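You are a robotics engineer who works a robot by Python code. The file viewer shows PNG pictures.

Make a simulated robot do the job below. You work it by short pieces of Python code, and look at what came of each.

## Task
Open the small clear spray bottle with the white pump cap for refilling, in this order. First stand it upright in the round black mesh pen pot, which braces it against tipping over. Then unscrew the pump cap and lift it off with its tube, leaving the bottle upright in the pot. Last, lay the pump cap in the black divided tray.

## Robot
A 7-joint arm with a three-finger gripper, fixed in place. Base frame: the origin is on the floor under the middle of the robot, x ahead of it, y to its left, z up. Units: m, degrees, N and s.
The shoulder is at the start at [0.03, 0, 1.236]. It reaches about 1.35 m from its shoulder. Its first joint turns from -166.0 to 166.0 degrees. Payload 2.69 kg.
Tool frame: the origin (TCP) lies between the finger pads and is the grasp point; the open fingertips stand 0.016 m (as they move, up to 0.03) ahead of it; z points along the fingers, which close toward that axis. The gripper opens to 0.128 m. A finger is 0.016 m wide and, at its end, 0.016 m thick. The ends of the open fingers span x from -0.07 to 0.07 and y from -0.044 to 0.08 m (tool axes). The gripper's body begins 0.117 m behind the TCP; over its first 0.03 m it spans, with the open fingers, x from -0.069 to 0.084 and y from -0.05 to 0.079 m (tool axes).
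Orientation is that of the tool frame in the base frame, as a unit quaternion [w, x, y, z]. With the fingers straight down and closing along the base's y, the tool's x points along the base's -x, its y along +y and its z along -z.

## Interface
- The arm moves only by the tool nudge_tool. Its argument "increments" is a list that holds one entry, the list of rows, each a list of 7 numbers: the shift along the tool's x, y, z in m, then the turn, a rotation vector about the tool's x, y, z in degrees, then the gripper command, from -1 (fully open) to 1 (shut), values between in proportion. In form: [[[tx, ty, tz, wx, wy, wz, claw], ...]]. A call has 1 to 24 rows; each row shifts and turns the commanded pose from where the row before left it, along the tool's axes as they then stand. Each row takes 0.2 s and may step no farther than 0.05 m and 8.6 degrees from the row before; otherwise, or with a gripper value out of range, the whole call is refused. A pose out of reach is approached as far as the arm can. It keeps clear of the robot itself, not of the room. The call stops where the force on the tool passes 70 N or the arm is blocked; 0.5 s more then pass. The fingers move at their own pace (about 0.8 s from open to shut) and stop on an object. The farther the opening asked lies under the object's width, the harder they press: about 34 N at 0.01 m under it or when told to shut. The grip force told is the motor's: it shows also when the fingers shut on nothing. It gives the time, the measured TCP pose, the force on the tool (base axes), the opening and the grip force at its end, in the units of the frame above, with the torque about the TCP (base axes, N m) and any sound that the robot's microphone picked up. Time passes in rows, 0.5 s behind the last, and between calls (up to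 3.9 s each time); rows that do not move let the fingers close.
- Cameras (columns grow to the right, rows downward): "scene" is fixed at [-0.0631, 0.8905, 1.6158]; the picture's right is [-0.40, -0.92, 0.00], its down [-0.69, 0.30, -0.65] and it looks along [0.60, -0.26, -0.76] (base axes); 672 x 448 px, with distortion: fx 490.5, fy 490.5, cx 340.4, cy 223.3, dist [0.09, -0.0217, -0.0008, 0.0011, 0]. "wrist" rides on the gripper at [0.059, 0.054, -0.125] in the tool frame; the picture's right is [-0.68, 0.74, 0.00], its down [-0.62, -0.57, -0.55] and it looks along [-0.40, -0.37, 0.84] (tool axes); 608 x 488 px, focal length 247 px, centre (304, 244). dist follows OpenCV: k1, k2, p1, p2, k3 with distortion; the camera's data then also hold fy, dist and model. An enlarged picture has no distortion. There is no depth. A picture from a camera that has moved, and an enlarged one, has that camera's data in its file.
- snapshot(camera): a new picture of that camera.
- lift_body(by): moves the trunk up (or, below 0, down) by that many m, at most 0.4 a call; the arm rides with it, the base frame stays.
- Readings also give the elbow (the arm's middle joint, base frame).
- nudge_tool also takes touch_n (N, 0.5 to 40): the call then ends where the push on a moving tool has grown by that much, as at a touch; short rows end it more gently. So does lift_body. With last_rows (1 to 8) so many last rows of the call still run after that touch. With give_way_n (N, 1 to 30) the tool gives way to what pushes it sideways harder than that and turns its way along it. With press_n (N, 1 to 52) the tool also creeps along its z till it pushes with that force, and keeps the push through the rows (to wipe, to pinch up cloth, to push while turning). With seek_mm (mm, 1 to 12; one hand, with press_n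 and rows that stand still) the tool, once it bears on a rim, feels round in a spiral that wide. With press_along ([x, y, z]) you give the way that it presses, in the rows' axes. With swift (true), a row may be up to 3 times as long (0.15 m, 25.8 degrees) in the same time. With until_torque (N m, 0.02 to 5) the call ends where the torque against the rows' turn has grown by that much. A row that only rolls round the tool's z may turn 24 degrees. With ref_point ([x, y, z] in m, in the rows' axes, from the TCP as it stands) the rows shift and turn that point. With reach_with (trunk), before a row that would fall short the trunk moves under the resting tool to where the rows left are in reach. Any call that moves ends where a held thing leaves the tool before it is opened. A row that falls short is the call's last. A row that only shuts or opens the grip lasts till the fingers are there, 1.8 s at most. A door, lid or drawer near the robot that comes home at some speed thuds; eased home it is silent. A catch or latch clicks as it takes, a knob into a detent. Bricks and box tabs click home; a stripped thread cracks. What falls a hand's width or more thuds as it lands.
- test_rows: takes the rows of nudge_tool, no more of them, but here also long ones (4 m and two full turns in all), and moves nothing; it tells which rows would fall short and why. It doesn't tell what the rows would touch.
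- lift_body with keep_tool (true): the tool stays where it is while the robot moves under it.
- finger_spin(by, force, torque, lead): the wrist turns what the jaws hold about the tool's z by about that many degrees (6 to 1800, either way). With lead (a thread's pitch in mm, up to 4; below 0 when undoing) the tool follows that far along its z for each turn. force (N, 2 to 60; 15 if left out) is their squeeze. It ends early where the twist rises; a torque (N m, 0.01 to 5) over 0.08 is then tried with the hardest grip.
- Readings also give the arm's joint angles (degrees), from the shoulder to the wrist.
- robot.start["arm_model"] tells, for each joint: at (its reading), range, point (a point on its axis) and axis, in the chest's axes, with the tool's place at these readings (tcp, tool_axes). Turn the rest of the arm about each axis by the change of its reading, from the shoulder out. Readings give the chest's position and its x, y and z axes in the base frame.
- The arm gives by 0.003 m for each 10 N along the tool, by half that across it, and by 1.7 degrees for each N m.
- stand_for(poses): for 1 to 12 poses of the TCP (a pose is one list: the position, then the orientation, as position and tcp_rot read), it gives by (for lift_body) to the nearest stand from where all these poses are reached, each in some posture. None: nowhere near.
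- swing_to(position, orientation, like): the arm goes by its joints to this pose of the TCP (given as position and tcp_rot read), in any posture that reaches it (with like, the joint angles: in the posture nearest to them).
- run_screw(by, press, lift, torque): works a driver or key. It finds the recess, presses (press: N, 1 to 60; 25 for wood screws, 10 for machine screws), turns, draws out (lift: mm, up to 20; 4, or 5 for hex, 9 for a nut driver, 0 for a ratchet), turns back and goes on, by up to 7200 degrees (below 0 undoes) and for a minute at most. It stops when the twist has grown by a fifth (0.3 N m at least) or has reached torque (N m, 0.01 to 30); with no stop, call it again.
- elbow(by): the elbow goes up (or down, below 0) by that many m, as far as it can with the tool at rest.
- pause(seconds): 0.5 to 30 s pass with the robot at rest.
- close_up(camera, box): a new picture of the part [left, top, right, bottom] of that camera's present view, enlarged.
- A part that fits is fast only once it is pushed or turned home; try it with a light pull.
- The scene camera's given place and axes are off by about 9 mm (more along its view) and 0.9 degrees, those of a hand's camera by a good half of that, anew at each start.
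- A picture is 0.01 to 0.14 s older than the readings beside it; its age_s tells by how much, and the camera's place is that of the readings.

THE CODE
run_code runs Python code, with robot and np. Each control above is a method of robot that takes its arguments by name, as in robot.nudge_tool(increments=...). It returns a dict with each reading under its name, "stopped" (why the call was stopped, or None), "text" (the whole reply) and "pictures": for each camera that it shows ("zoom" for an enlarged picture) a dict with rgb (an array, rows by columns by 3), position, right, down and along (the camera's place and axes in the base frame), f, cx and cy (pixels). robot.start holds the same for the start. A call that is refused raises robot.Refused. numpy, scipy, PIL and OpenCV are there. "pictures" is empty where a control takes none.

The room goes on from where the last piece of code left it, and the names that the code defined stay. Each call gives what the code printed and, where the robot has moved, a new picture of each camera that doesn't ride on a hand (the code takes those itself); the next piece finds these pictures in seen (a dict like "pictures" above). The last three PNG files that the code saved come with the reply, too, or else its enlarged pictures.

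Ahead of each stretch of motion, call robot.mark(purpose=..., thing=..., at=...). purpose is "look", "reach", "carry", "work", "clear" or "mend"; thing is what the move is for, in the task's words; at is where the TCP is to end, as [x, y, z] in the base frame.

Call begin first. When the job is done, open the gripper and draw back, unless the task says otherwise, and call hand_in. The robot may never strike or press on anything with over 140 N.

Request:
begin()

```text
The code runs in /workdir/runs/start0.
time: 0.0
position: [0.4567, 0.6176, 1.0704]
tcp_rot: [0.0, 0.0, 1.0, 0.001]
force: [0.2, 1.0, 0.4]
moment: [0.01, -0.01, 0.03]
width: 0.1281
gripper_force: 0.2
joint angles: [-55.3, 20.4, 28.0, 81.6, 0.0, 50.0, 55.3]
elbow: [0.2185, 0.2707, 1.6434]
trunk travel left (down, up): [-0.183, 0.167]
chest position: [0.0007, -0.001, 1.236]
chest axes: [[1.0, 0.0003, -0.0001], [-0.0003, 1.0, -0.0001], [0.0001, 0.0001, 1.0]]
at 0 s; pictures: scene
```

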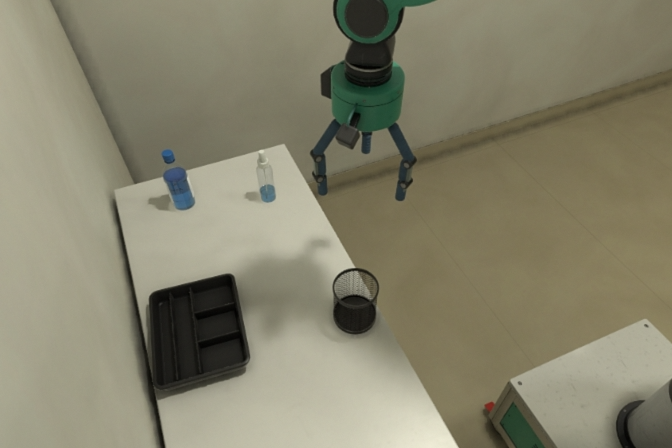

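```python
from PIL import Image
import json
print(robot.start.keys())
print(robot.start['arm_model'])
s=robot.start['pictures']['scene']
print({k:v for k,v in s.items() if k!='rgb'})
def save(p,name,scale=1):
    im=Image.fromarray(p['rgb'] if isinstance(p,dict) else p)
    if scale!=1: im=im.resize((int(im.width*scale),int(im.height*scale)),Image.LANCZOS)
    im.save(name)
w=robot.snapshot(camera='wrist'); W0=w['pictures']['wrist']; print({k:v for k,v in W0.items() if k!='rgb'})
save(W0,'w0.png',2)
z=robot.close_up(camera='scene',box=[210,138,322,213]); Zb=z['pictures']['zoom']; print({k:v for k,v in Zb.items() if k!='rgb'},Zb['rgb'].shape)
save(Zb,'zb.png')
z=robot.close_up(camera='scene',box=[300,262,412,337]); Zp=z['pictures']['zoom']; print({k:v for k,v in Zp.items() if k!='rgb'})
save(Zp,'zp.png')
print(w['text'])
```

```text
dict_keys(['stopped', 'text', 'time', 'position', 'tcp_rot', 'force', 'moment', 'width', 'gripper_force', 'joint angles', 'elbow', 'trunk travel left (down, up)', 'chest position', 'chest axes', 'pictures', 'arm_model'])
{'at': [-55.3, 20.45, 28.0, 81.57, 0.0, 49.98, 55.28], 'range': [[-164.0, 164.0], [-84.0, 118.0], [-26.0, 95.0], [2.0, 147.0], [-164.0, 164.0], [-115.0, 115.0], [-172.0, 172.0]], 'point': [[0.0299, -0.0001, -0.1777], [0.0299, -0.0002, 0.0003], [0.0847, 0.079, 0.2585], [0.2191, 0.273, 0.4077], [0.3065, 0.3994, 0.3375], [0.4574, 0.6172, 0.1151], [0.4574, 0.6173, 0.0451]], 'axis': [[0.0001, 0.0001, -1.0], [-0.8222, 0.5693, 0.0], [-0.8222, 0.5693, 0.0], [-0.8222, 0.5693, 0.0], [0.436, 0.6297, -0.6429], [-0.8222, 0.5692, 0.0], [0.0002, 0.0002, -1.0]], 'slides': [False, False, False, False, False, False, False], 'tcp': [0.4574, 0.6173, -0.1649], 'tool_axes': [[-1.0, -0.0005, -0.0002], [-0.0005, 1.0, 0.0002], [0.0002, 0.0002, -1.0]]}
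{'position': array([-0.0631,  0.8905,  1.6158]), 'right': array([-0.4018, -0.9157,  0.    ]), 'down': array([-0.692 ,  0.3036, -0.6549]), 'along': array([ 0.5997, -0.2632, -0.7557]), 'f': 490.5, 'cx': 340.4, 'cy': 223.3, 'fy': 490.5, 'dist': array([ 0.09  , -0.0217, -0.0008,  0.0011,  0.    ]), 'model': 'radial', 'age_s': 0.055}
{'position': array([0.3988, 0.6716, 1.1959]), 'right': array([6.756e-01, 7.373e-01, 4.000e-04]), 'down': array([ 0.6165, -0.5652,  0.5481]), 'along': array([ 0.4043, -0.37  , -0.8364]), 'f': 247.1, 'cx': 304.0, 'cy': 244.0, 'age_s': 0.046}
{'position': array([-0.0631,  0.8905,  1.6158]), 'right': array([-0.4018, -0.9157,  0.    ]), 'down': array([-0.692 ,  0.3036, -0.6549]), 'along': array([ 0.5997, -0.2632, -0.7557]), 'f': 2937.7, 'cx': 779.2, 'cy': 509.2, 'age_s': 0.055} (448, 672, 3)
{'position': array([-0.0631,  0.8905,  1.6158]), 'right': array([-0.4018, -0.9157,  0.    ]), 'down': array([-0.692 ,  0.3036, -0.6549]), 'along': array([ 0.5997, -0.2632, -0.7557]), 'f': 2947.0, 'cx': 242.7, 'cy': -232.2, 'age_s': 0.055}
taken
at 0 s; pictures: w0.png, zb.png, zp.png
```

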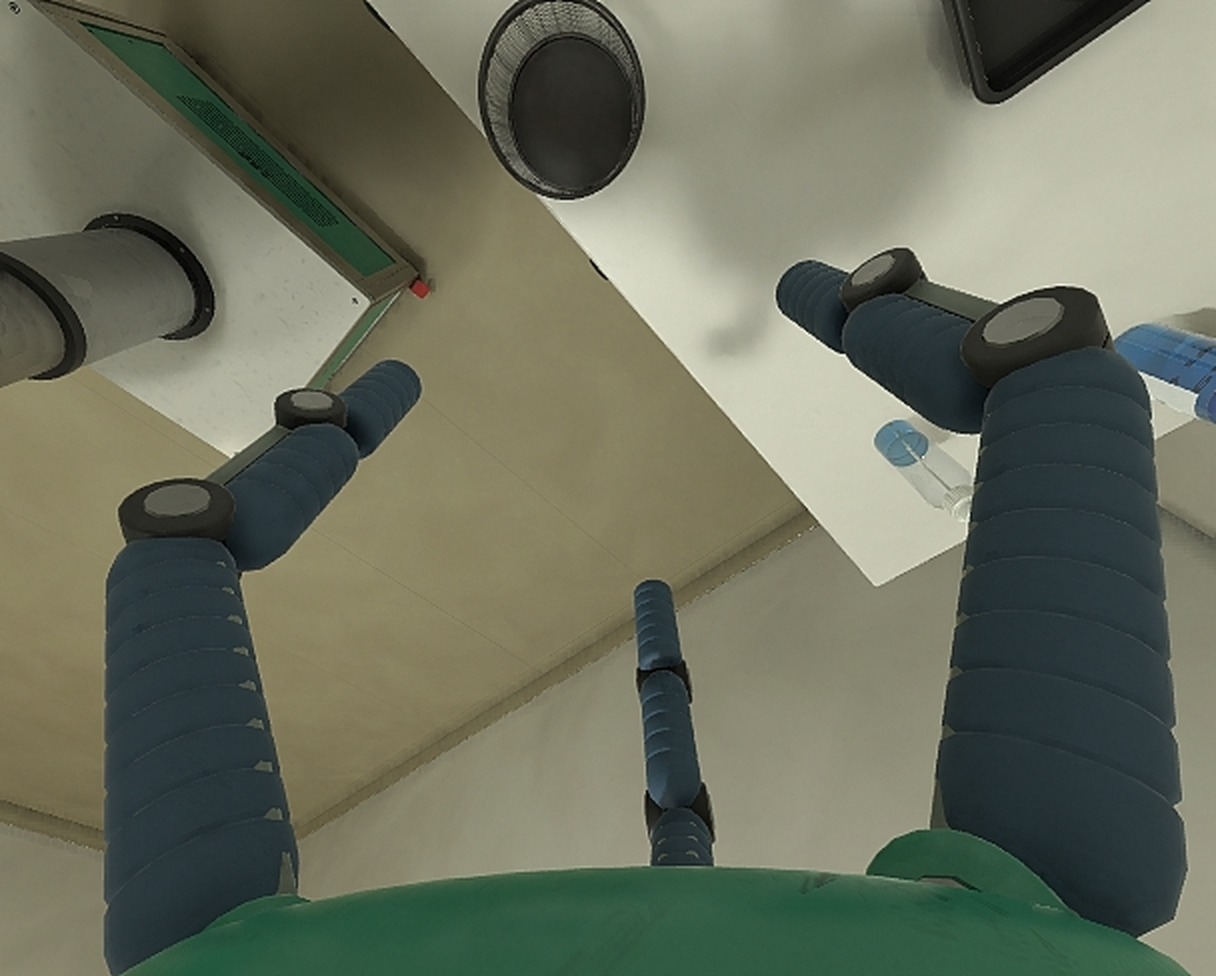

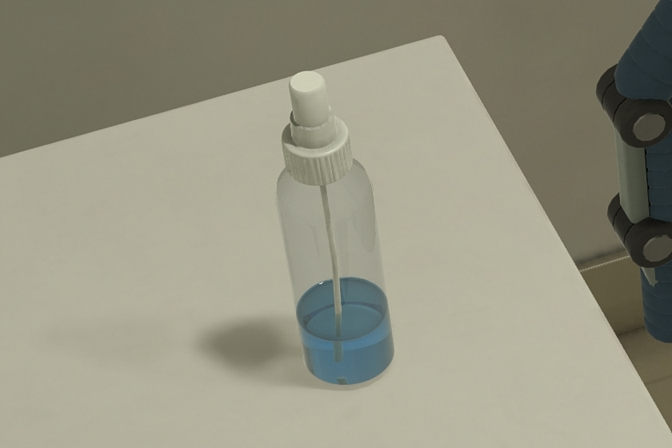

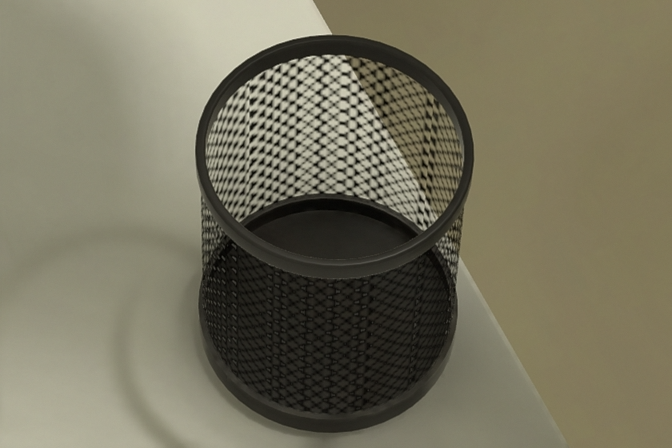

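```python
def cu(cam,box,name=None):
    z=robot.close_up(camera=cam,box=box)['pictures']['zoom']
    if name: save(z,name)
    return z
Wb=cu('wrist',[400,195,525,295],'wb.png')
Wp=cu('wrist',[215,0,345,104],'wp.png')
Zt=cu('scene',[110,268,302,396],'zt.png')
for p in (Wb,Wp,Zt): print(p['rgb'].shape,p['f'],p['cx'],p['cy'])
```

```text
(488, 608, 3) 1201.8 -466.9 239.1
(488, 608, 3) 1155.6 416.2 1141.2
(448, 672, 3) 1731.4 802.8 -155.5
at 0 s; pictures: wb.png, wp.png, zt.png
```

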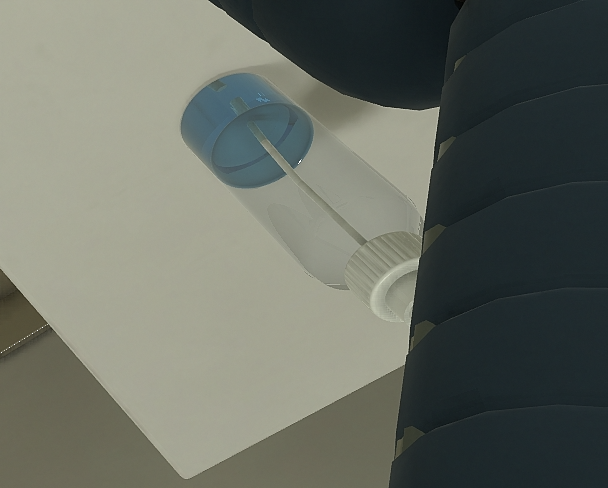

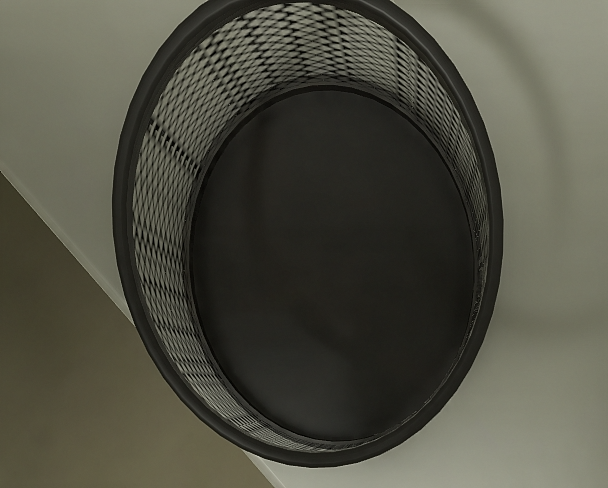

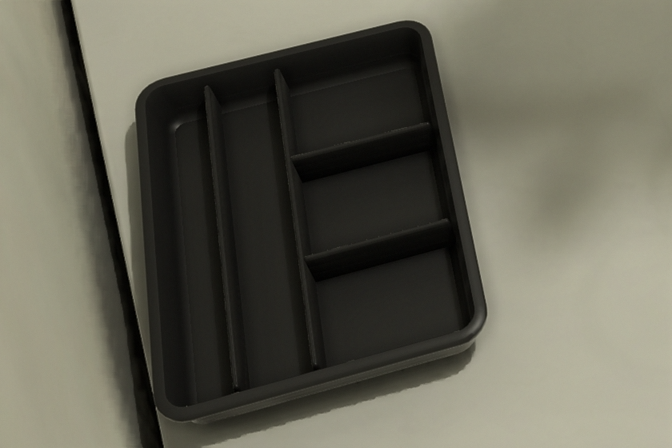

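```python
import cv2
from scipy.spatial.transform import Rotation as Rot
from scipy.optimize import least_squares
np.set_printoptions(precision=4,suppress=True)
S0=robot.start['pictures']['scene']
def ray(p,u,v):
    if 'dist' in p and p['dist'] is not None:
        K=np.array([[p['f'],0,p['cx']],[0,p.get('fy',p['f']),p['cy']],[0,0,1]])
        x,y=cv2.undistortPoints(np.array([[[u,v]]],float),K,np.array(p['dist']))[0,0]
    else:
        x,y=(u-p['cx'])/p['f'],(v-p['cy'])/p['f']
    d=p['along']+x*p['right']+y*p['down']
    return np.array(p['position']),d/np.linalg.norm(d)
def onz(p,u,v,z):
    o,d=ray(p,u,v); return o+d*(z-o[2])/d[2]
def tri(*obs):
    A=np.zeros((3,3));b=np.zeros(3);rs=[]
    for p,u,v in obs:
        o,d=ray(p,u,v);M=np.eye(3)-np.outer(d,d);A+=M;b+=M@o;rs.append((o,M))
    X=np.linalg.solve(A,b)
    return X,[round(float(np.linalg.norm(M@(X-o))),4) for o,M in rs]
def proj(p,X):
    X=np.atleast_2d(X)-p['position'];z=X@p['along'];x=X@p['right']/z;y=X@p['down']/z
    if 'dist' in p:
        k1,k2,p1,p2,k3=p['dist'];r2=x*x+y*y;c=1+k1*r2+k2*r2**2
        x,y=x*c+2*p1*x*y+p2*(r2+2*x*x),y*c+p1*(r2+2*y*y)+2*p2*x*y
    return np.c_[p['f']*x+p['cx'],p['f']*y+p['cy']]
print('corner',tri((Zb,442,35),(Wb,186,479)))
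print('liq centre',tri((Zb,343,309),(Wb,262,146)))
print('pot bottom centre',tri((Zp,328,315),(Wp,333,265)))
print('pot rim centre',tri((Zp,334,150),(Wp,308,220)))
print('tray corner',tri((Zt,424,25),(W0,984/2,102/2)))
```

```text
corner (array([0.9095, 0.6246, 0.7811]), [0.0001, 0.0001])
liq centre (array([0.7308, 0.7241, 0.8161]), [0.0005, 0.0005])
pot bottom centre (array([0.3636, 0.6736, 0.801 ]), [0.0003, 0.0003])
pot rim centre (array([0.3633, 0.6743, 0.8953]), [0.0, 0.0])
tray corner (array([0.5292, 0.8599, 0.8213]), [0.0011, 0.0011])
at 0 s; pictures: none, as the robot has not moved
```

```python
Zg=cu('scene',[210,0,525,210],'zg.png')
Zf=cu('scene',[295,115,430,205],'zf.png')
print(proj(Zg,W0['position']),proj(Zg,[0.4567,0.6176,1.0704]),proj(Zf,[0.4567,0.6176,1.0704]))
for a in (90,210,330):
    t=np.array([np.cos(np.radians(a))*0.072*-1,np.sin(np.radians(a))*0.072,-0.016])+[0.4567,0.6176,1.0704]
    print(a,proj(Zf,t),2*proj(W0,t))
Zbase=cu('scene',[480,320,672,448],'zbase.png')
```

```text
[[303.4853 294.0698]] [[333.915  360.7947]] [[352.687  275.5902]]
90 [[149.1365 373.6821]] [[799.4328 297.6559]]
210 [[366.641  168.8008]] [[644.5954 605.0872]]
330 [[537.4122 404.3166]] [[379.0466 390.9279]]
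at 0 s; pictures: zg.png, zf.png, zbase.png
```

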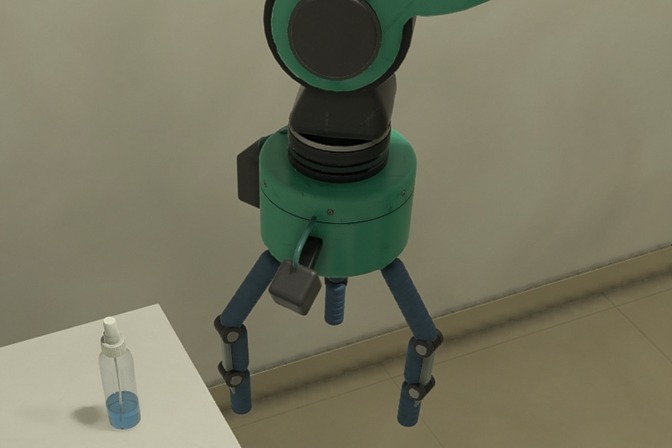

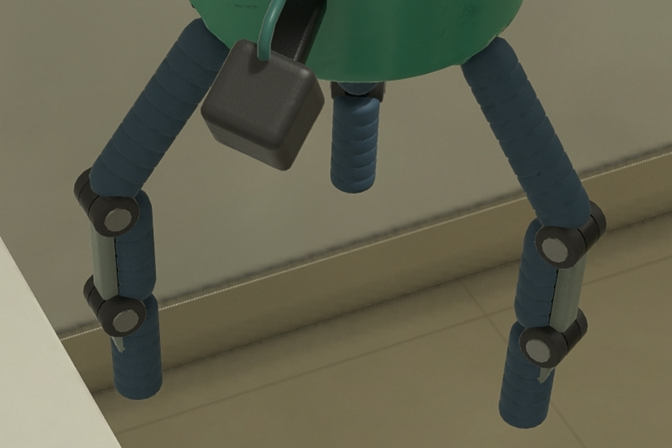

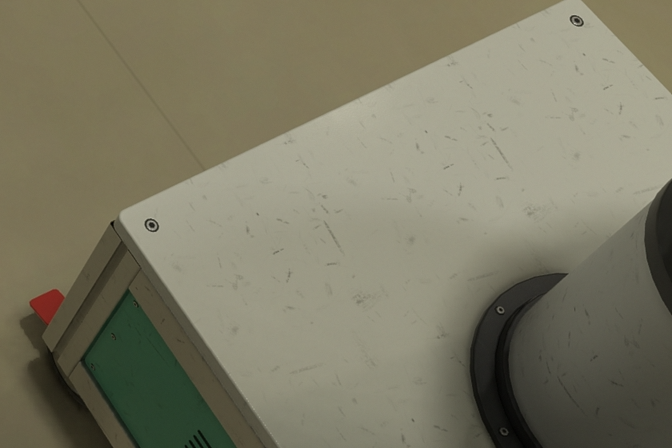

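```python
def axis_h(p,u,v,xy):
    o,d=ray(p,u,v); t=((np.array(xy)-o[:2])@d[:2])/(d[:2]@d[:2]); X=o+t*d; return X,t
for zt in (0.78,0.79,0.80):
    b=onz(Zb,348,352,zt); top,t=axis_h(Zb,307,82,b[:2]); col,_=axis_h(Zb,315,135,b[:2]); colb,_=axis_h(Zb,319,163,b[:2])
    print(zt,'base',b,'top',top,'collar',col,colb,'dia',68/2937*t,36/2937*t)
    print('  pot',onz(Zp,328,322,zt))
    print('  tray',[onz(Zt,u,v,zt+0.035) for u,v in [(135,88),(428,15),(492,335),(158,425)]])
    print('  div',[onz(Zt,u,v,zt+0.03) for u,v in [(207,87),(235,390),(277,70),(315,368)]])
    print('  wall',onz(S0,114,190,zt),onz(S0,165,447,zt),'blue',onz(S0,184,201,zt))
def Rq(q): return Rot.from_quat([q[1],q[2],q[3],q[0]])
def qR(R): x,y,z,w=R.as_quat(); return [w,x,y,z]
Rdown=Rot.from_matrix(np.diag([-1.,1,-1]))
def yaw(a): return Rdown*Rot.from_euler('z',a,degrees=True)
def rows_from(p0,R0,poses):
    rows=[];p=np.array(p0,float);R=R0
    for q,Rn,g in poses:
        rows.append([*map(float,R.inv().apply(np.array(q)-p)),*map(float,(R.inv()*Rn).as_rotvec(degrees=True)),float(g)]);p=np.array(q,float);R=Rn
    return rows
def ease(n,a=0.3):
    t=(np.arange(n)+0.5)/n; v=np.minimum(1,np.minimum(t/a,(1-t)/a)); v=np.sin(v*np.pi/2); return np.cumsum(v)/v.sum()
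def slerp(R0,R1,s): return R0*Rot.from_rotvec(s*(R0.inv()*R1).as_rotvec())
def claw(w): return float(np.clip(1-2*w/0.128,-1,1))
def line(p0,R0,p1,R1,n,g0,g1):
    return [(np.array(p0)+s*(np.array(p1)-p0),slerp(R0,R1,s),g0+s*(g1-g0)) for s in ease(n)]
last=robot.start
def cur(): return np.array(last['position']),Rq(last['tcp_rot'])
def go(rows,**k):
    global last
    rows=[r[:6]+[float(np.clip(r[6],-1,1))] for r in rows]
    last=robot.nudge_tool(increments=[rows],**k); print(last['text']); return last
p0,R0=cur()
rows=rows_from(p0,R0,line(p0,R0,[0.725,0.727,1.01],yaw(98),15,-1,claw(0.07)))
print(np.abs(rows).max(0))
print(robot.test_rows(increments=[rows])['text'])
```

```text
0.78 base [0.7438 0.7223 0.78  ] top [0.7436 0.7216 0.9192] collar [0.7436 0.7217 0.8939] [0.7437 0.7219 0.8802] dia 0.024984947547445395 0.013227325172176974
  pot [0.3724 0.6693 0.78  ]
  tray [array([0.5578, 1.0158, 0.815 ]), array([0.5408, 0.8563, 0.815 ]), array([0.3417, 0.8796, 0.815 ]), array([0.3617, 1.038 , 0.815 ])]
  div [array([0.5465, 0.9803, 0.81  ]), array([0.367 , 1.0017, 0.81  ]), array([0.5421, 0.9426, 0.81  ]), array([0.3625, 0.9637, 0.81  ])]
  wall [0.909  1.0458 0.78  ] [0.2817 1.0435 0.78  ] blue [0.8092 0.9052 0.78  ]
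0.79 base [0.7341 0.7243 0.79  ] top [0.734  0.7236 0.9276] collar [0.734  0.7237 0.9026] [0.734  0.7239 0.889 ] dia 0.024686013023068214 0.013069065718094935
  pot [0.3672 0.6719 0.79  ]
  tray [array([0.5501, 1.0143, 0.825 ]), array([0.5333, 0.8567, 0.825 ]), array([0.3366, 0.8797, 0.825 ]), array([0.3564, 1.0361, 0.825 ])]
  div [array([0.5389, 0.9792, 0.82  ]), array([0.3616, 1.0003, 0.82  ]), array([0.5346, 0.942 , 0.82  ]), array([0.3572, 0.9627, 0.82  ])]
  wall [0.8974 1.044  0.79  ] [0.2775 1.0417 0.79  ] blue [0.7988 0.9051 0.79  ]
0.8 base [0.7245 0.7263 0.8   ] top [0.7243 0.7256 0.9359] collar [0.7243 0.7258 0.9112] [0.7244 0.7259 0.8978] dia 0.024387078498691022 0.012910806264012894
  pot [0.362  0.6746 0.8   ]
  tray [array([0.5423, 1.0127, 0.835 ]), array([0.5257, 0.8571, 0.835 ]), array([0.3316, 0.8799, 0.835 ]), array([0.3511, 1.0343, 0.835 ])]
  div [array([0.5313, 0.9781, 0.83  ]), array([0.3563, 0.9989, 0.83  ]), array([0.527 , 0.9414, 0.83  ]), array([0.3519, 0.9618, 0.83  ])]
  wall [0.8857 1.0421 0.8   ] [0.2734 1.0398 0.8   ] blue [0.7883 0.9049 0.8   ]
[0.0192 0.0246 0.0052 0.0072 0.0083 8.3342 0.9866]
every row is in reach
at 0 s; pictures: scene
```

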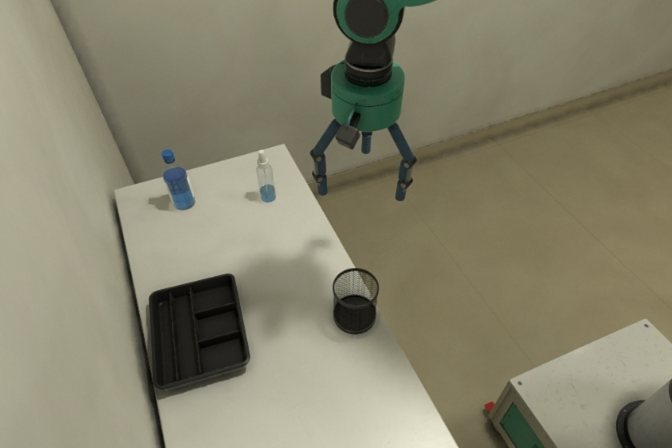

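```python
P1=[0.728,0.724,1.0]
robot.mark(purpose='reach',thing='small clear spray bottle',at=P1)
p0,R0=cur()
go(rows_from(p0,R0,line(p0,R0,P1,yaw(98),15,-1,claw(0.07))))
W1=robot.snapshot(camera='wrist')['pictures']['wrist']; save(W1,'w1.png',2)
c=proj(W1,[0.73,0.724,0.88])[0]; print(c)
W1z=cu('wrist',[int(c[0]-62),int(c[1]-50),int(c[0]+62),int(c[1]+50)],'w1z.png')
Z1=cu('scene',[185,80,335,210],'z1.png')
```

```text
time: 3.5
position: [0.729, 0.7238, 1.001]
tcp_rot: [0.003, 0.755, 0.656, -0.002]
force: [-0.3, -0.1, 1.2]
moment: [0.04, -0.02, 0.01]
width: 0.0698
gripper_force: 0.1
joint angles: [-46.1, 60.4, 11.0, 39.1, -0.4, 69.6, 144.3]
elbow: [0.387, 0.3727, 1.4177]
joints allow a turn about the tool's z of: [20.0, -310.0]
trunk travel left (down, up): [-0.183, 0.167]
chest position: [0.0007, -0.0011, 1.236]
chest axes: [[1.0, 0.0003, -0.0001], [-0.0003, 1.0, 0.0], [0.0001, 0.0, 1.0]]
[303.8888 175.5605]
at 4 s; pictures: scene, w1.png, w1z.png, z1.png
```

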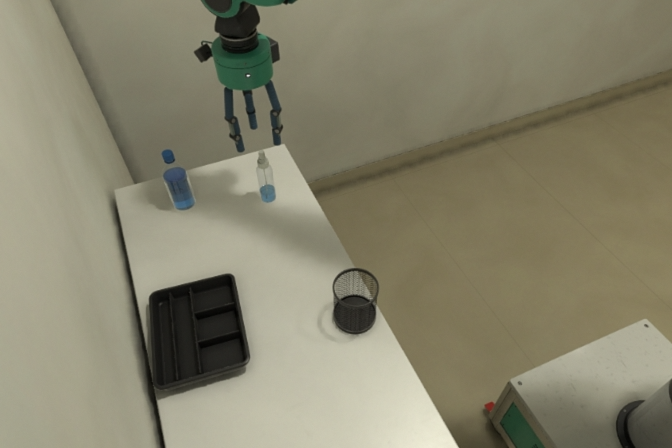

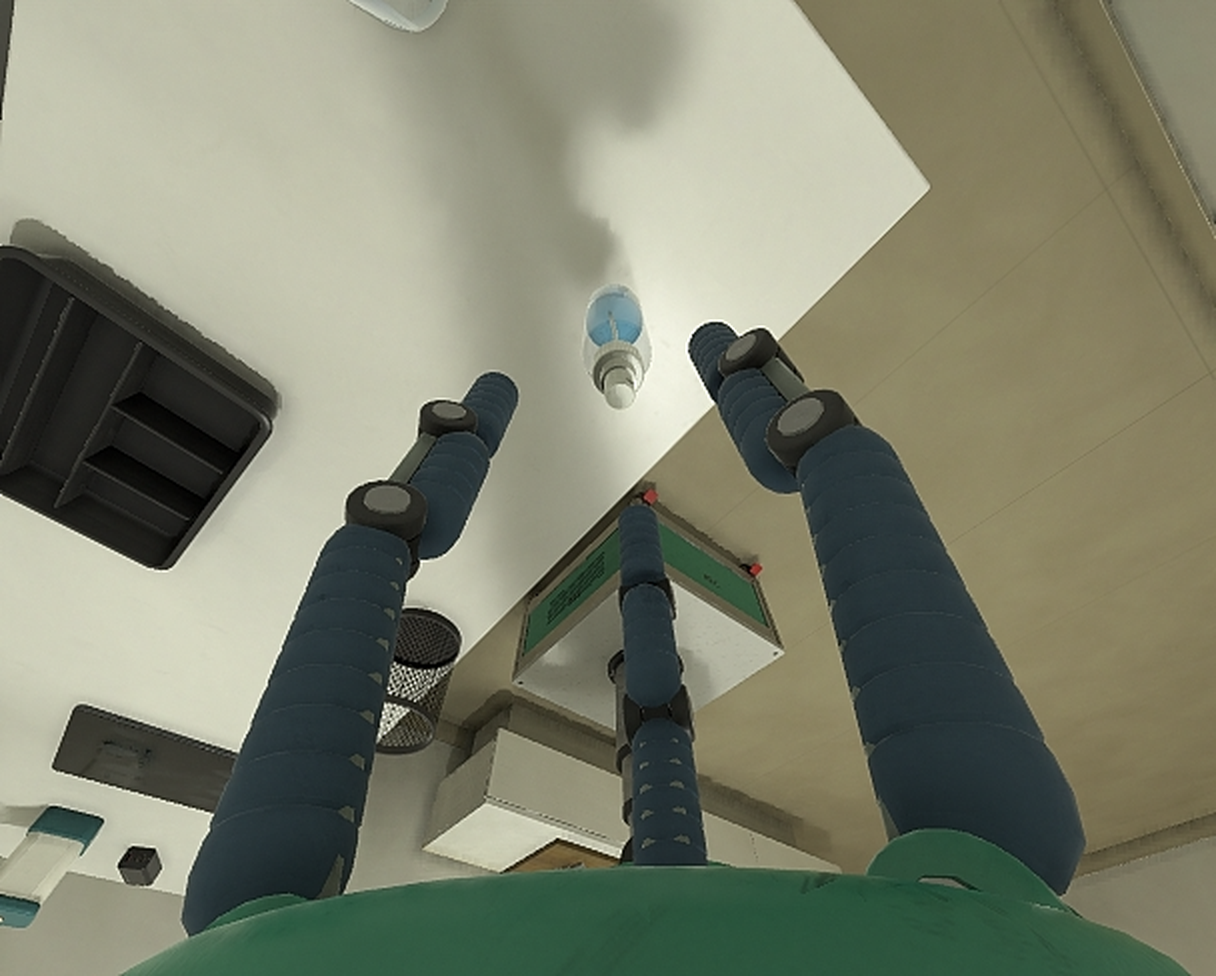

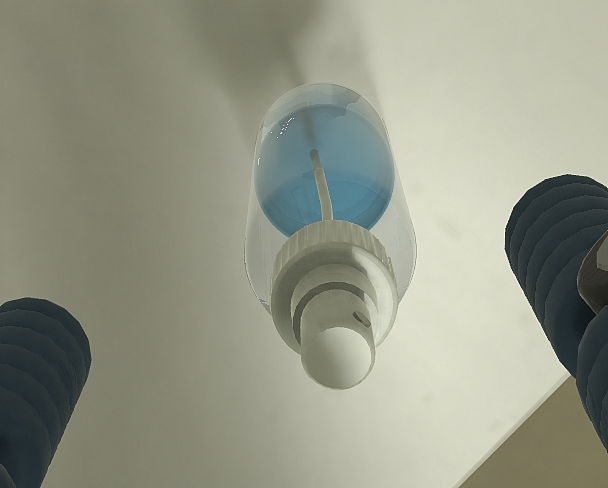

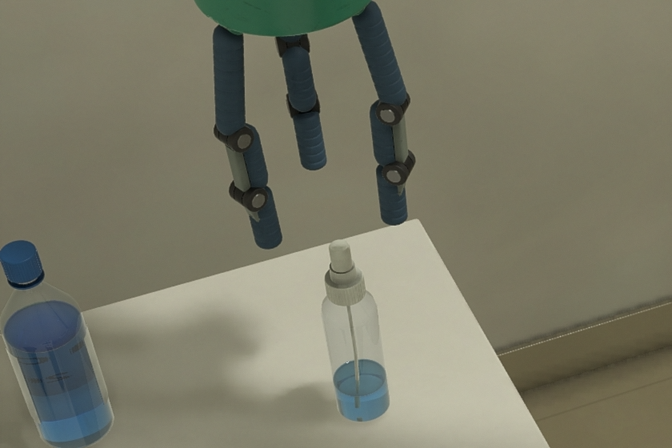

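```python
W1t=cu('wrist',[0,115,212,285],'w1t.png')
W1b=cu('wrist',[245,235,405,363],'w1b.png')
W1c=cu('wrist',[410,50,514,134],'w1c.png')
print('top',tri((Zb,307,82),(W1z,337,358)))
print('corner',tri((Zb,442,35),(Wb,186,479),(W1,929.5/2,187/2)))
```

```text
top (array([0.7308, 0.7216, 0.9311]), [0.0028, 0.0028])
corner (array([0.9007, 0.6248, 0.7894]), [0.0023, 0.0013, 0.0033])
at 4 s; pictures: w1t.png, w1b.png, w1c.png
```

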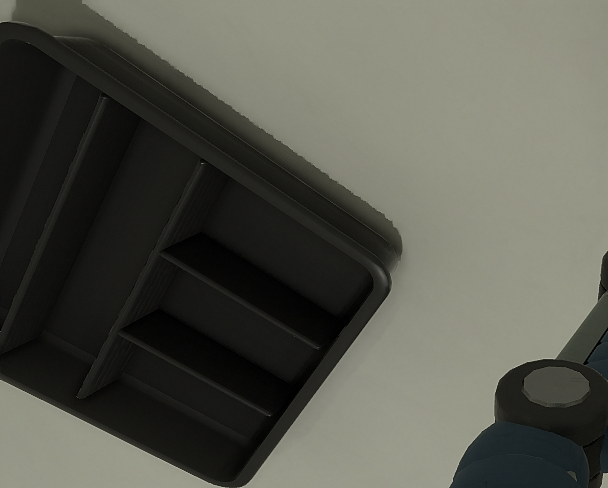

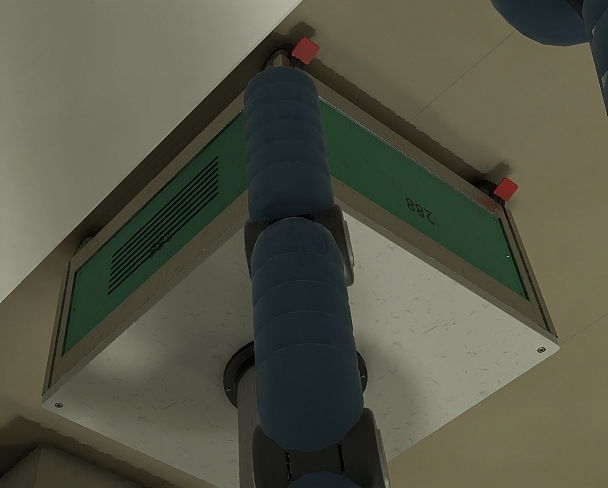

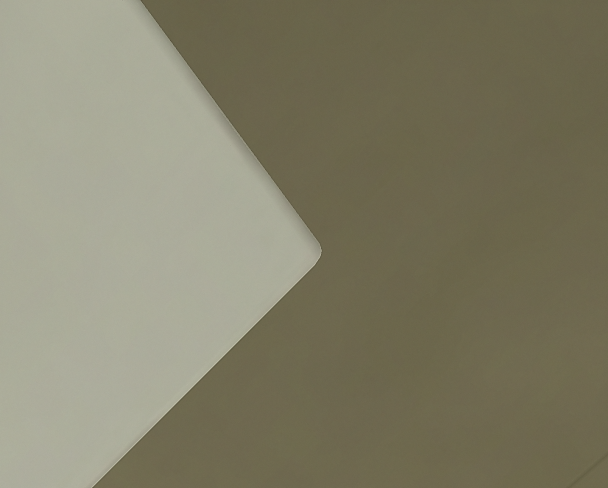

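```python
T0=(np.array(robot.start['position']),Rq(robot.start['tcp_rot'])); T1=cur()
def isscene(p): return np.allclose(p['position'],S0['position'])
def corr(p,x):
    d=x[:6] if isscene(p) else x[6:12]
    M=np.c_[p['right'],p['down'],p['along']]
    M2=M@Rot.from_rotvec(d[3:]).as_matrix()
    q=dict(p); q['position']=p['position']+M@d[:3]; q['right'],q['down'],q['along']=M2.T
    return q
pts={
'corner':[(Zb,442,35.5),(Wb,186,479),(W1c,321,251)],
'top':[(Zb,307.5,82),(W1z,337,358)],
'screwR':[(Zbase,576.5,20.5),(W1b,541.5,350)],
'screwL':[(Zbase,152,225),(W0,355/2,301/2)],
'red':[(Zbase,48,305),(W1b,306,50),(W0,420/2,288/2)],
'd2far':[(Zt,277,70),(W1t,203,162)],
'd1far':[(Zt,207,87),(W1t,104,97)],
'd2near':[(Zt,315,367),(W1t,79,396)],
'c1a':[(Zt,294,158),(W1t,162,253)],
'c2a':[(Zt,307,258),(W1t,121,334)],
'c1b':[(Zt,430,124),(W1t,319,347)],
'c2b':[(Zt,447,221),(W1t,270,414)],
'liq':[(Zb,343,309),(Wb,262,146),(W1z,325,172)],
}
# finger discs: (pic,T,openidx,finger angle,joint,side,u,v)
fd=[(W0,T0,0,90,1,-1,873/2,271/2),(W0,T0,0,90,0,-1,1018/2,324/2),(W0,T0,0,330,1,1,311/2,399/2),(W0,T0,0,330,0,1,177/2,500/2),
(W1,T1,1,90,1,-1,742/2,349/2),(W1,T1,1,90,0,-1,800/2,414/2),(W1,T1,1,330,1,1,449/2,410/2),(W1,T1,1,330,0,1,388/2,498/2),
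(Zf,T0,0,90,0,-1,118,220),(Zf,T0,0,90,1,-1,125,321),(Zf,T0,0,330,0,1,553,250),(Zf,T0,0,330,1,1,537,351),
(Z1,T1,1,330,0,-1,244,141),(Z1,T1,1,330,1,-1,258,201),(Z1,T1,1,210,0,1,388,115),(Z1,T1,1,210,1,1,393,176)]
def BA():
    names=list(pts)
    x0=np.r_[np.zeros(12),[0.08,-0.05,0.08,-0.02,0.05,-0.04,0.05,-0.01,0.008],np.concatenate([tri(*pts[n])[0] for n in names])]
    def res(x):
        r=[x[:3]/[0.005,0.005,0.008],x[3:6]/0.009,x[6:9]/0.003,x[9:12]/0.005]
        for i,n in enumerate(names):
            X=x[21+3*i:24+3*i]
            for p,u,v in pts[n]:
                sg=np.hypot(1.5 if p['f']>600 else 0.5,p['f']*(0.0003 if isscene(p) else 0.002))
                r.append((proj(corr(p,x),X)[0]-[u,v])/sg)
        for p,T,o,a,j,s,u,v in fd:
            rr,h=x[12+4*o+2*j:14+4*o+2*j];a=np.radians(a)
            X=T[0]+T[1].apply([rr*np.cos(a)-s*x[20]*np.sin(a),rr*np.sin(a)+s*x[20]*np.cos(a),h])
            r.append((proj(corr(p,x),X)[0]-[u,v])/(2 if isscene(p) else 1.5))
        return np.concatenate(r)
    s=least_squares(res,x0,x_scale=0.01)
    sd=np.sqrt(np.diag(np.linalg.inv(s.jac.T@s.jac)))
    print('cost',s.cost,len(s.fun),'\n',s.x[:12],'\n',s.x[12:21])
    for i,n in enumerate(names): print(n,s.x[21+3*i:24+3*i],sd[21+3*i:24+3*i])
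    print(np.round(s.fun,1))
    return s.x
XC=BA()
C=lambda p:corr(p,XC)
```

```text
cost 6.283382745251118 102 
 [ 0.0011  0.0032 -0.003   0.0037  0.0037  0.0033 -0.0024  0.0016  0.0007
 -0.0018 -0.0003  0.0043] 
 [ 0.0791 -0.0587  0.0782 -0.0169  0.0508 -0.0439  0.0496 -0.0019  0.0079]
corner [0.8981 0.6213 0.7918] [0.0015 0.0009 0.0043]
top [0.728  0.7195 0.933 ] [0.0006 0.0006 0.0032]
screwR [ 0.251  -0.2213  0.3133] [0.0039 0.0066 0.0091]
screwL [0.2509 0.2167 0.31  ] [0.0031 0.0045 0.0091]
red [0.2915 0.2134 0.0468] [0.0033 0.0037 0.0104]
d2far [0.5347 0.9382 0.8193] [0.0011 0.0015 0.0032]
d1far [0.5389 0.9754 0.8196] [0.0011 0.0016 0.0031]
d2near [0.3575 0.9599 0.8186] [0.0014 0.0018 0.0032]
c1a [0.4762 0.9427 0.8193] [0.0012 0.0016 0.0032]
c2a [0.4157 0.9495 0.8196] [0.0013 0.0017 0.0032]
c1b [0.4677 0.8714 0.8188] [0.0012 0.0014 0.0032]
c2b [0.4077 0.8792 0.8189] [0.0013 0.0015 0.0032]
liq [0.7291 0.7196 0.8189] [0.0007 0.0006 0.0035]
[ 0.2  0.6 -0.4  0.4  0.4  0.4 -0.8  0.5  0.2 -0.4 -0.1  0.9 -0.2  0.
  0.1 -0.4  0.3  0.2 -0.   0.   0.   0.  -0.   0.1  0.2  0.1 -0.   0.
 -0.   0.   0.4  0.  -0.6  0.2  1.   0.2  0.2  0.  -0.1 -0.1  0.3  0.
 -0.2 -0.2  0.   0.  -0.  -0.  -0.2 -0.   0.1  0.1  0.4  0.  -0.3 -0.3
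 -0.2  0.   0.2  0.2  0.1 -0.  -0.1 -0.1 -0.5 -0.  -0.2 -0.3  0.4  0.3
 -0.7  0.1 -0.5  0.3 -0.8  0.2 -0.7  0.1  0.2 -0.7  0.7  0.2  0.9  0.1
  0.8 -0.4  0.1 -0.2 -0.1 -0.2  0.   0.5 -0.2  0.4 -0.3 -0.3 -0.1 -0.5
  0.2  0.   0.6 -0.3]
at 4 s; pictures: none, as the robot has not moved
```

```python
def circ(c,r,n=80):
    a=np.linspace(0,2*np.pi,n); return np.array(c)+np.c_[r*np.cos(a),r*np.sin(a),0*a]
def overlay(p,curves,name,sc=2,gamma=1):
    im=cv2.resize((255*(p['rgb']/255.)**gamma).astype(np.uint8),None,fx=sc,fy=sc,interpolation=cv2.INTER_CUBIC)
    for c in curves:
        for u,v in proj(C(p),c): cv2.circle(im,(int(round(u*sc)),int(round(v*sc))),1,(255,0,0),-1)
    save(im,name)
B=np.array([0.728,0.7195])
for n,(u,v) in dict(top=(307.5,82),coltop=(315,135),colbot=(319,162),base=(348,354)).items(): print(n,axis_h(C(Zb),u,v,B))
cs=[circ([*B,0.933],0.0064),circ([*B,0.9075],0.0123),circ([*B,0.895],0.0123),circ([*B,0.796],0.018),circ([*B,0.882],0.018)]
overlay(Zb,cs,'o1.png')
tips=[]
for a in (90,210,330):
    a=np.radians(a); tips.append(T1[0]+T1[1].apply(circ([0.043*np.cos(a),0.043*np.sin(a),0.026],0.008)))
overlay(W1z,cs+tips,'o2.png')
# pot rim fit
obs=[(Zp,[(334,35),(196,150),(474,155),(240,66),(430,68)]),(Wp,[(113,210),(503,225),(320,467),(150,75),(450,62),(170,385),(460,385)])]
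def f(x): return [np.linalg.norm(onz(C(p),u,v,x[2])[:2]-x[:2])-x[3] for p,l in obs for u,v in l]
s=least_squares(f,[0.363,0.674,0.895,0.04]);print(s.x,s.fun);PR=s.x
overlay(Zp,[circ(PR[:3],PR[3]),circ([*PR[:2],0.794],PR[3])],'o3.png')
```

```text
top (array([0.728 , 0.7194, 0.933 ]), np.float64(1.0625358178999622))
coltop (array([0.728 , 0.7197, 0.9082]), np.float64(1.0786501469769048))
colbot (array([0.7281, 0.7198, 0.8952]), np.float64(1.0872220961436974))
base (array([0.7282, 0.7202, 0.7953]), np.float64(1.1558600248388091))
[0.366  0.6686 0.8885 0.0408] [ 0.0001 -0.0003  0.0006 -0.0005  0.0005 -0.      0.0004 -0.0004 -0.0005
  0.0004 -0.0004  0.0001]
at 4 s; pictures: o1.png, o2.png, o3.png
```

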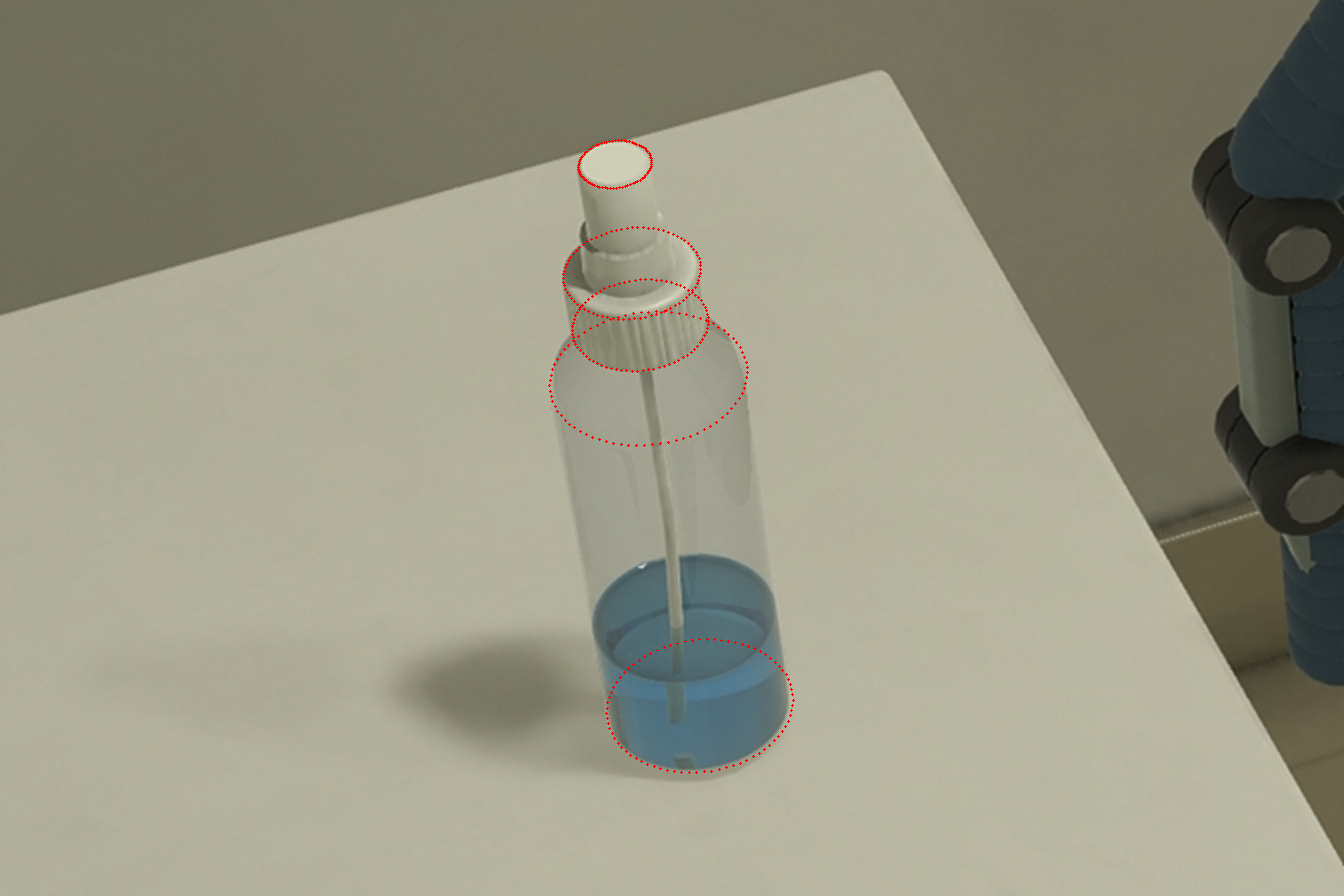

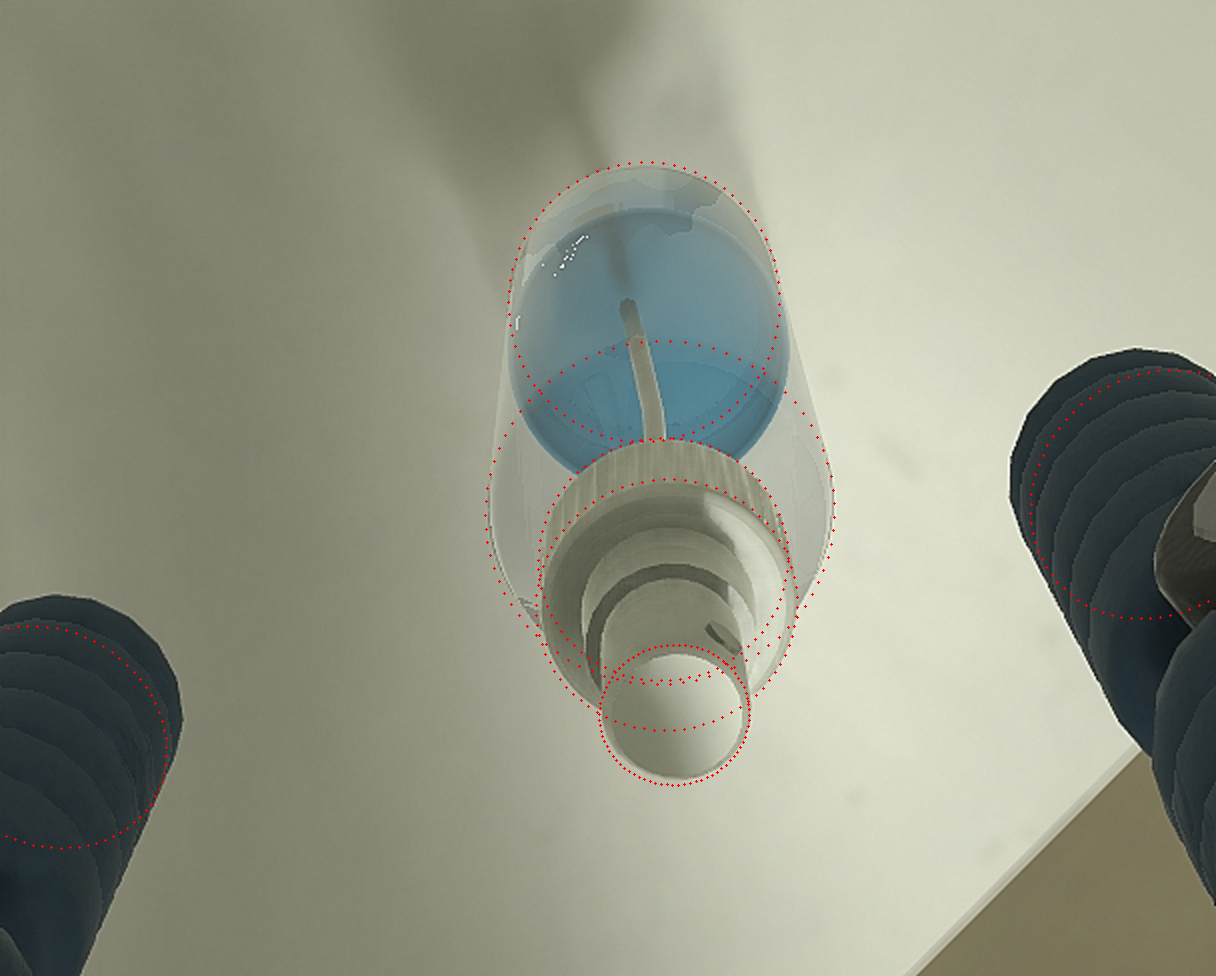

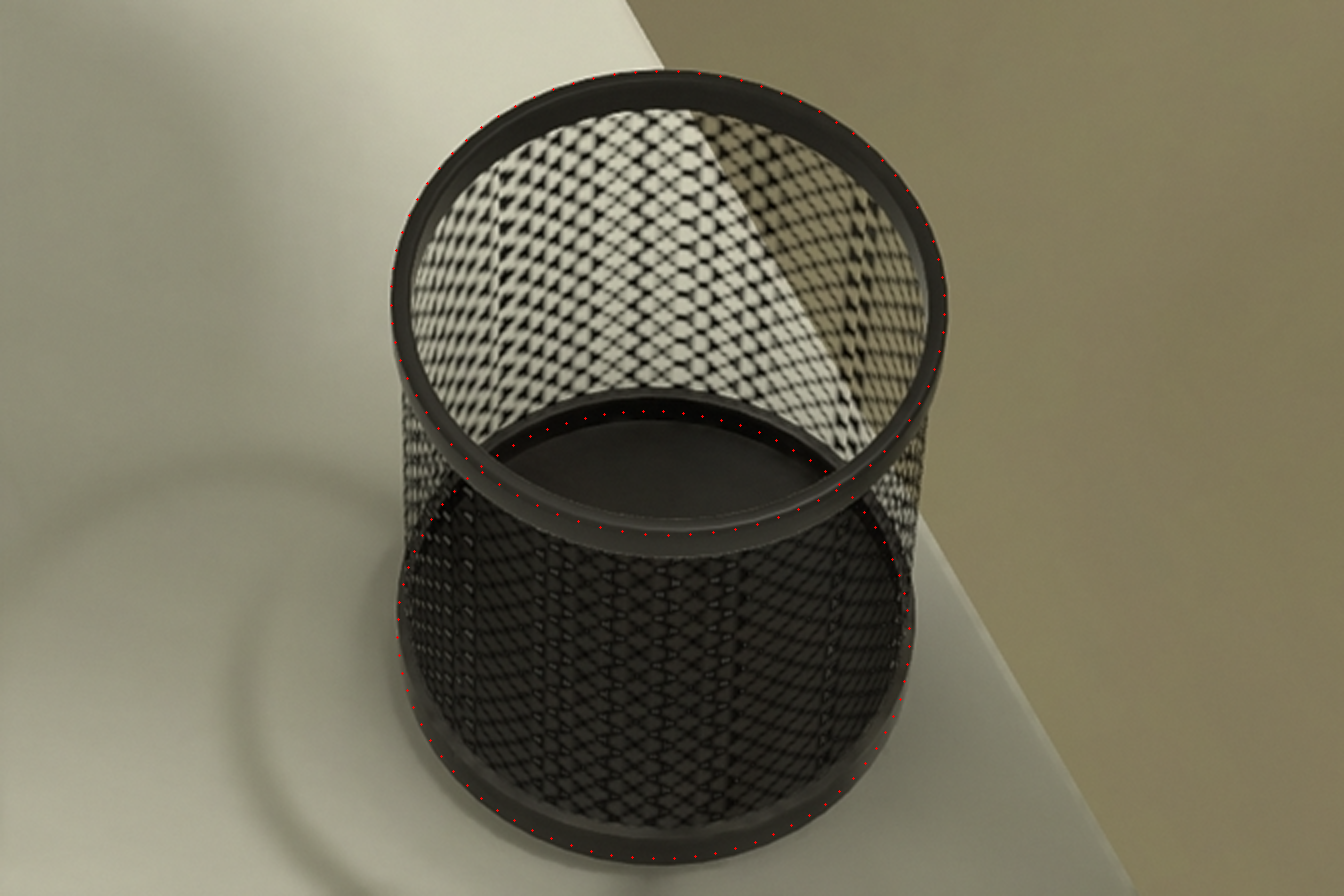

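```python
P2=[0.728,0.7196,0.9255]
robot.mark(purpose='reach',thing='small clear spray bottle',at=P2)
p0,R0=cur()
go(rows_from(p0,R0,line(p0,R0,P2,yaw(98),7,claw(0.07),claw(0.042))))
W2=robot.snapshot(camera='wrist')['pictures']['wrist']; T2=cur()
c=proj(W2,[0.728,0.72,0.905])[0]; print(c)
W2z=cu('wrist',[int(c[0]-75),int(c[1]-60),int(c[0]+75),int(c[1]+60)],'w2z.png')
Z2=cu('scene',[210,132,322,207],'z2.png')
overlay(W2z,cs,'o2.png')
```

```text
time: 5.4
position: [0.7269, 0.7202, 0.9243]
tcp_rot: [-0.001, 0.755, 0.656, 0.002]
force: [0.0, -0.2, -0.1]
moment: [-0.02, -0.01, 0.01]
width: 0.0437
gripper_force: 0.0
joint angles: [-45.9, 62.6, 13.3, 39.8, 0.3, 64.0, 143.8]
elbow: [0.3939, 0.3749, 1.389]
joints allow a turn about the tool's z of: [20.0, -310.0]
trunk travel left (down, up): [-0.183, 0.167]
chest position: [0.0008, -0.001, 1.236]
chest axes: [[1.0, 0.0003, -0.0001], [-0.0003, 1.0, -0.0002], [0.0001, 0.0002, 1.0]]
[303.844  226.6594]
at 5 s; pictures: scene, w2z.png, z2.png, o2.png
```

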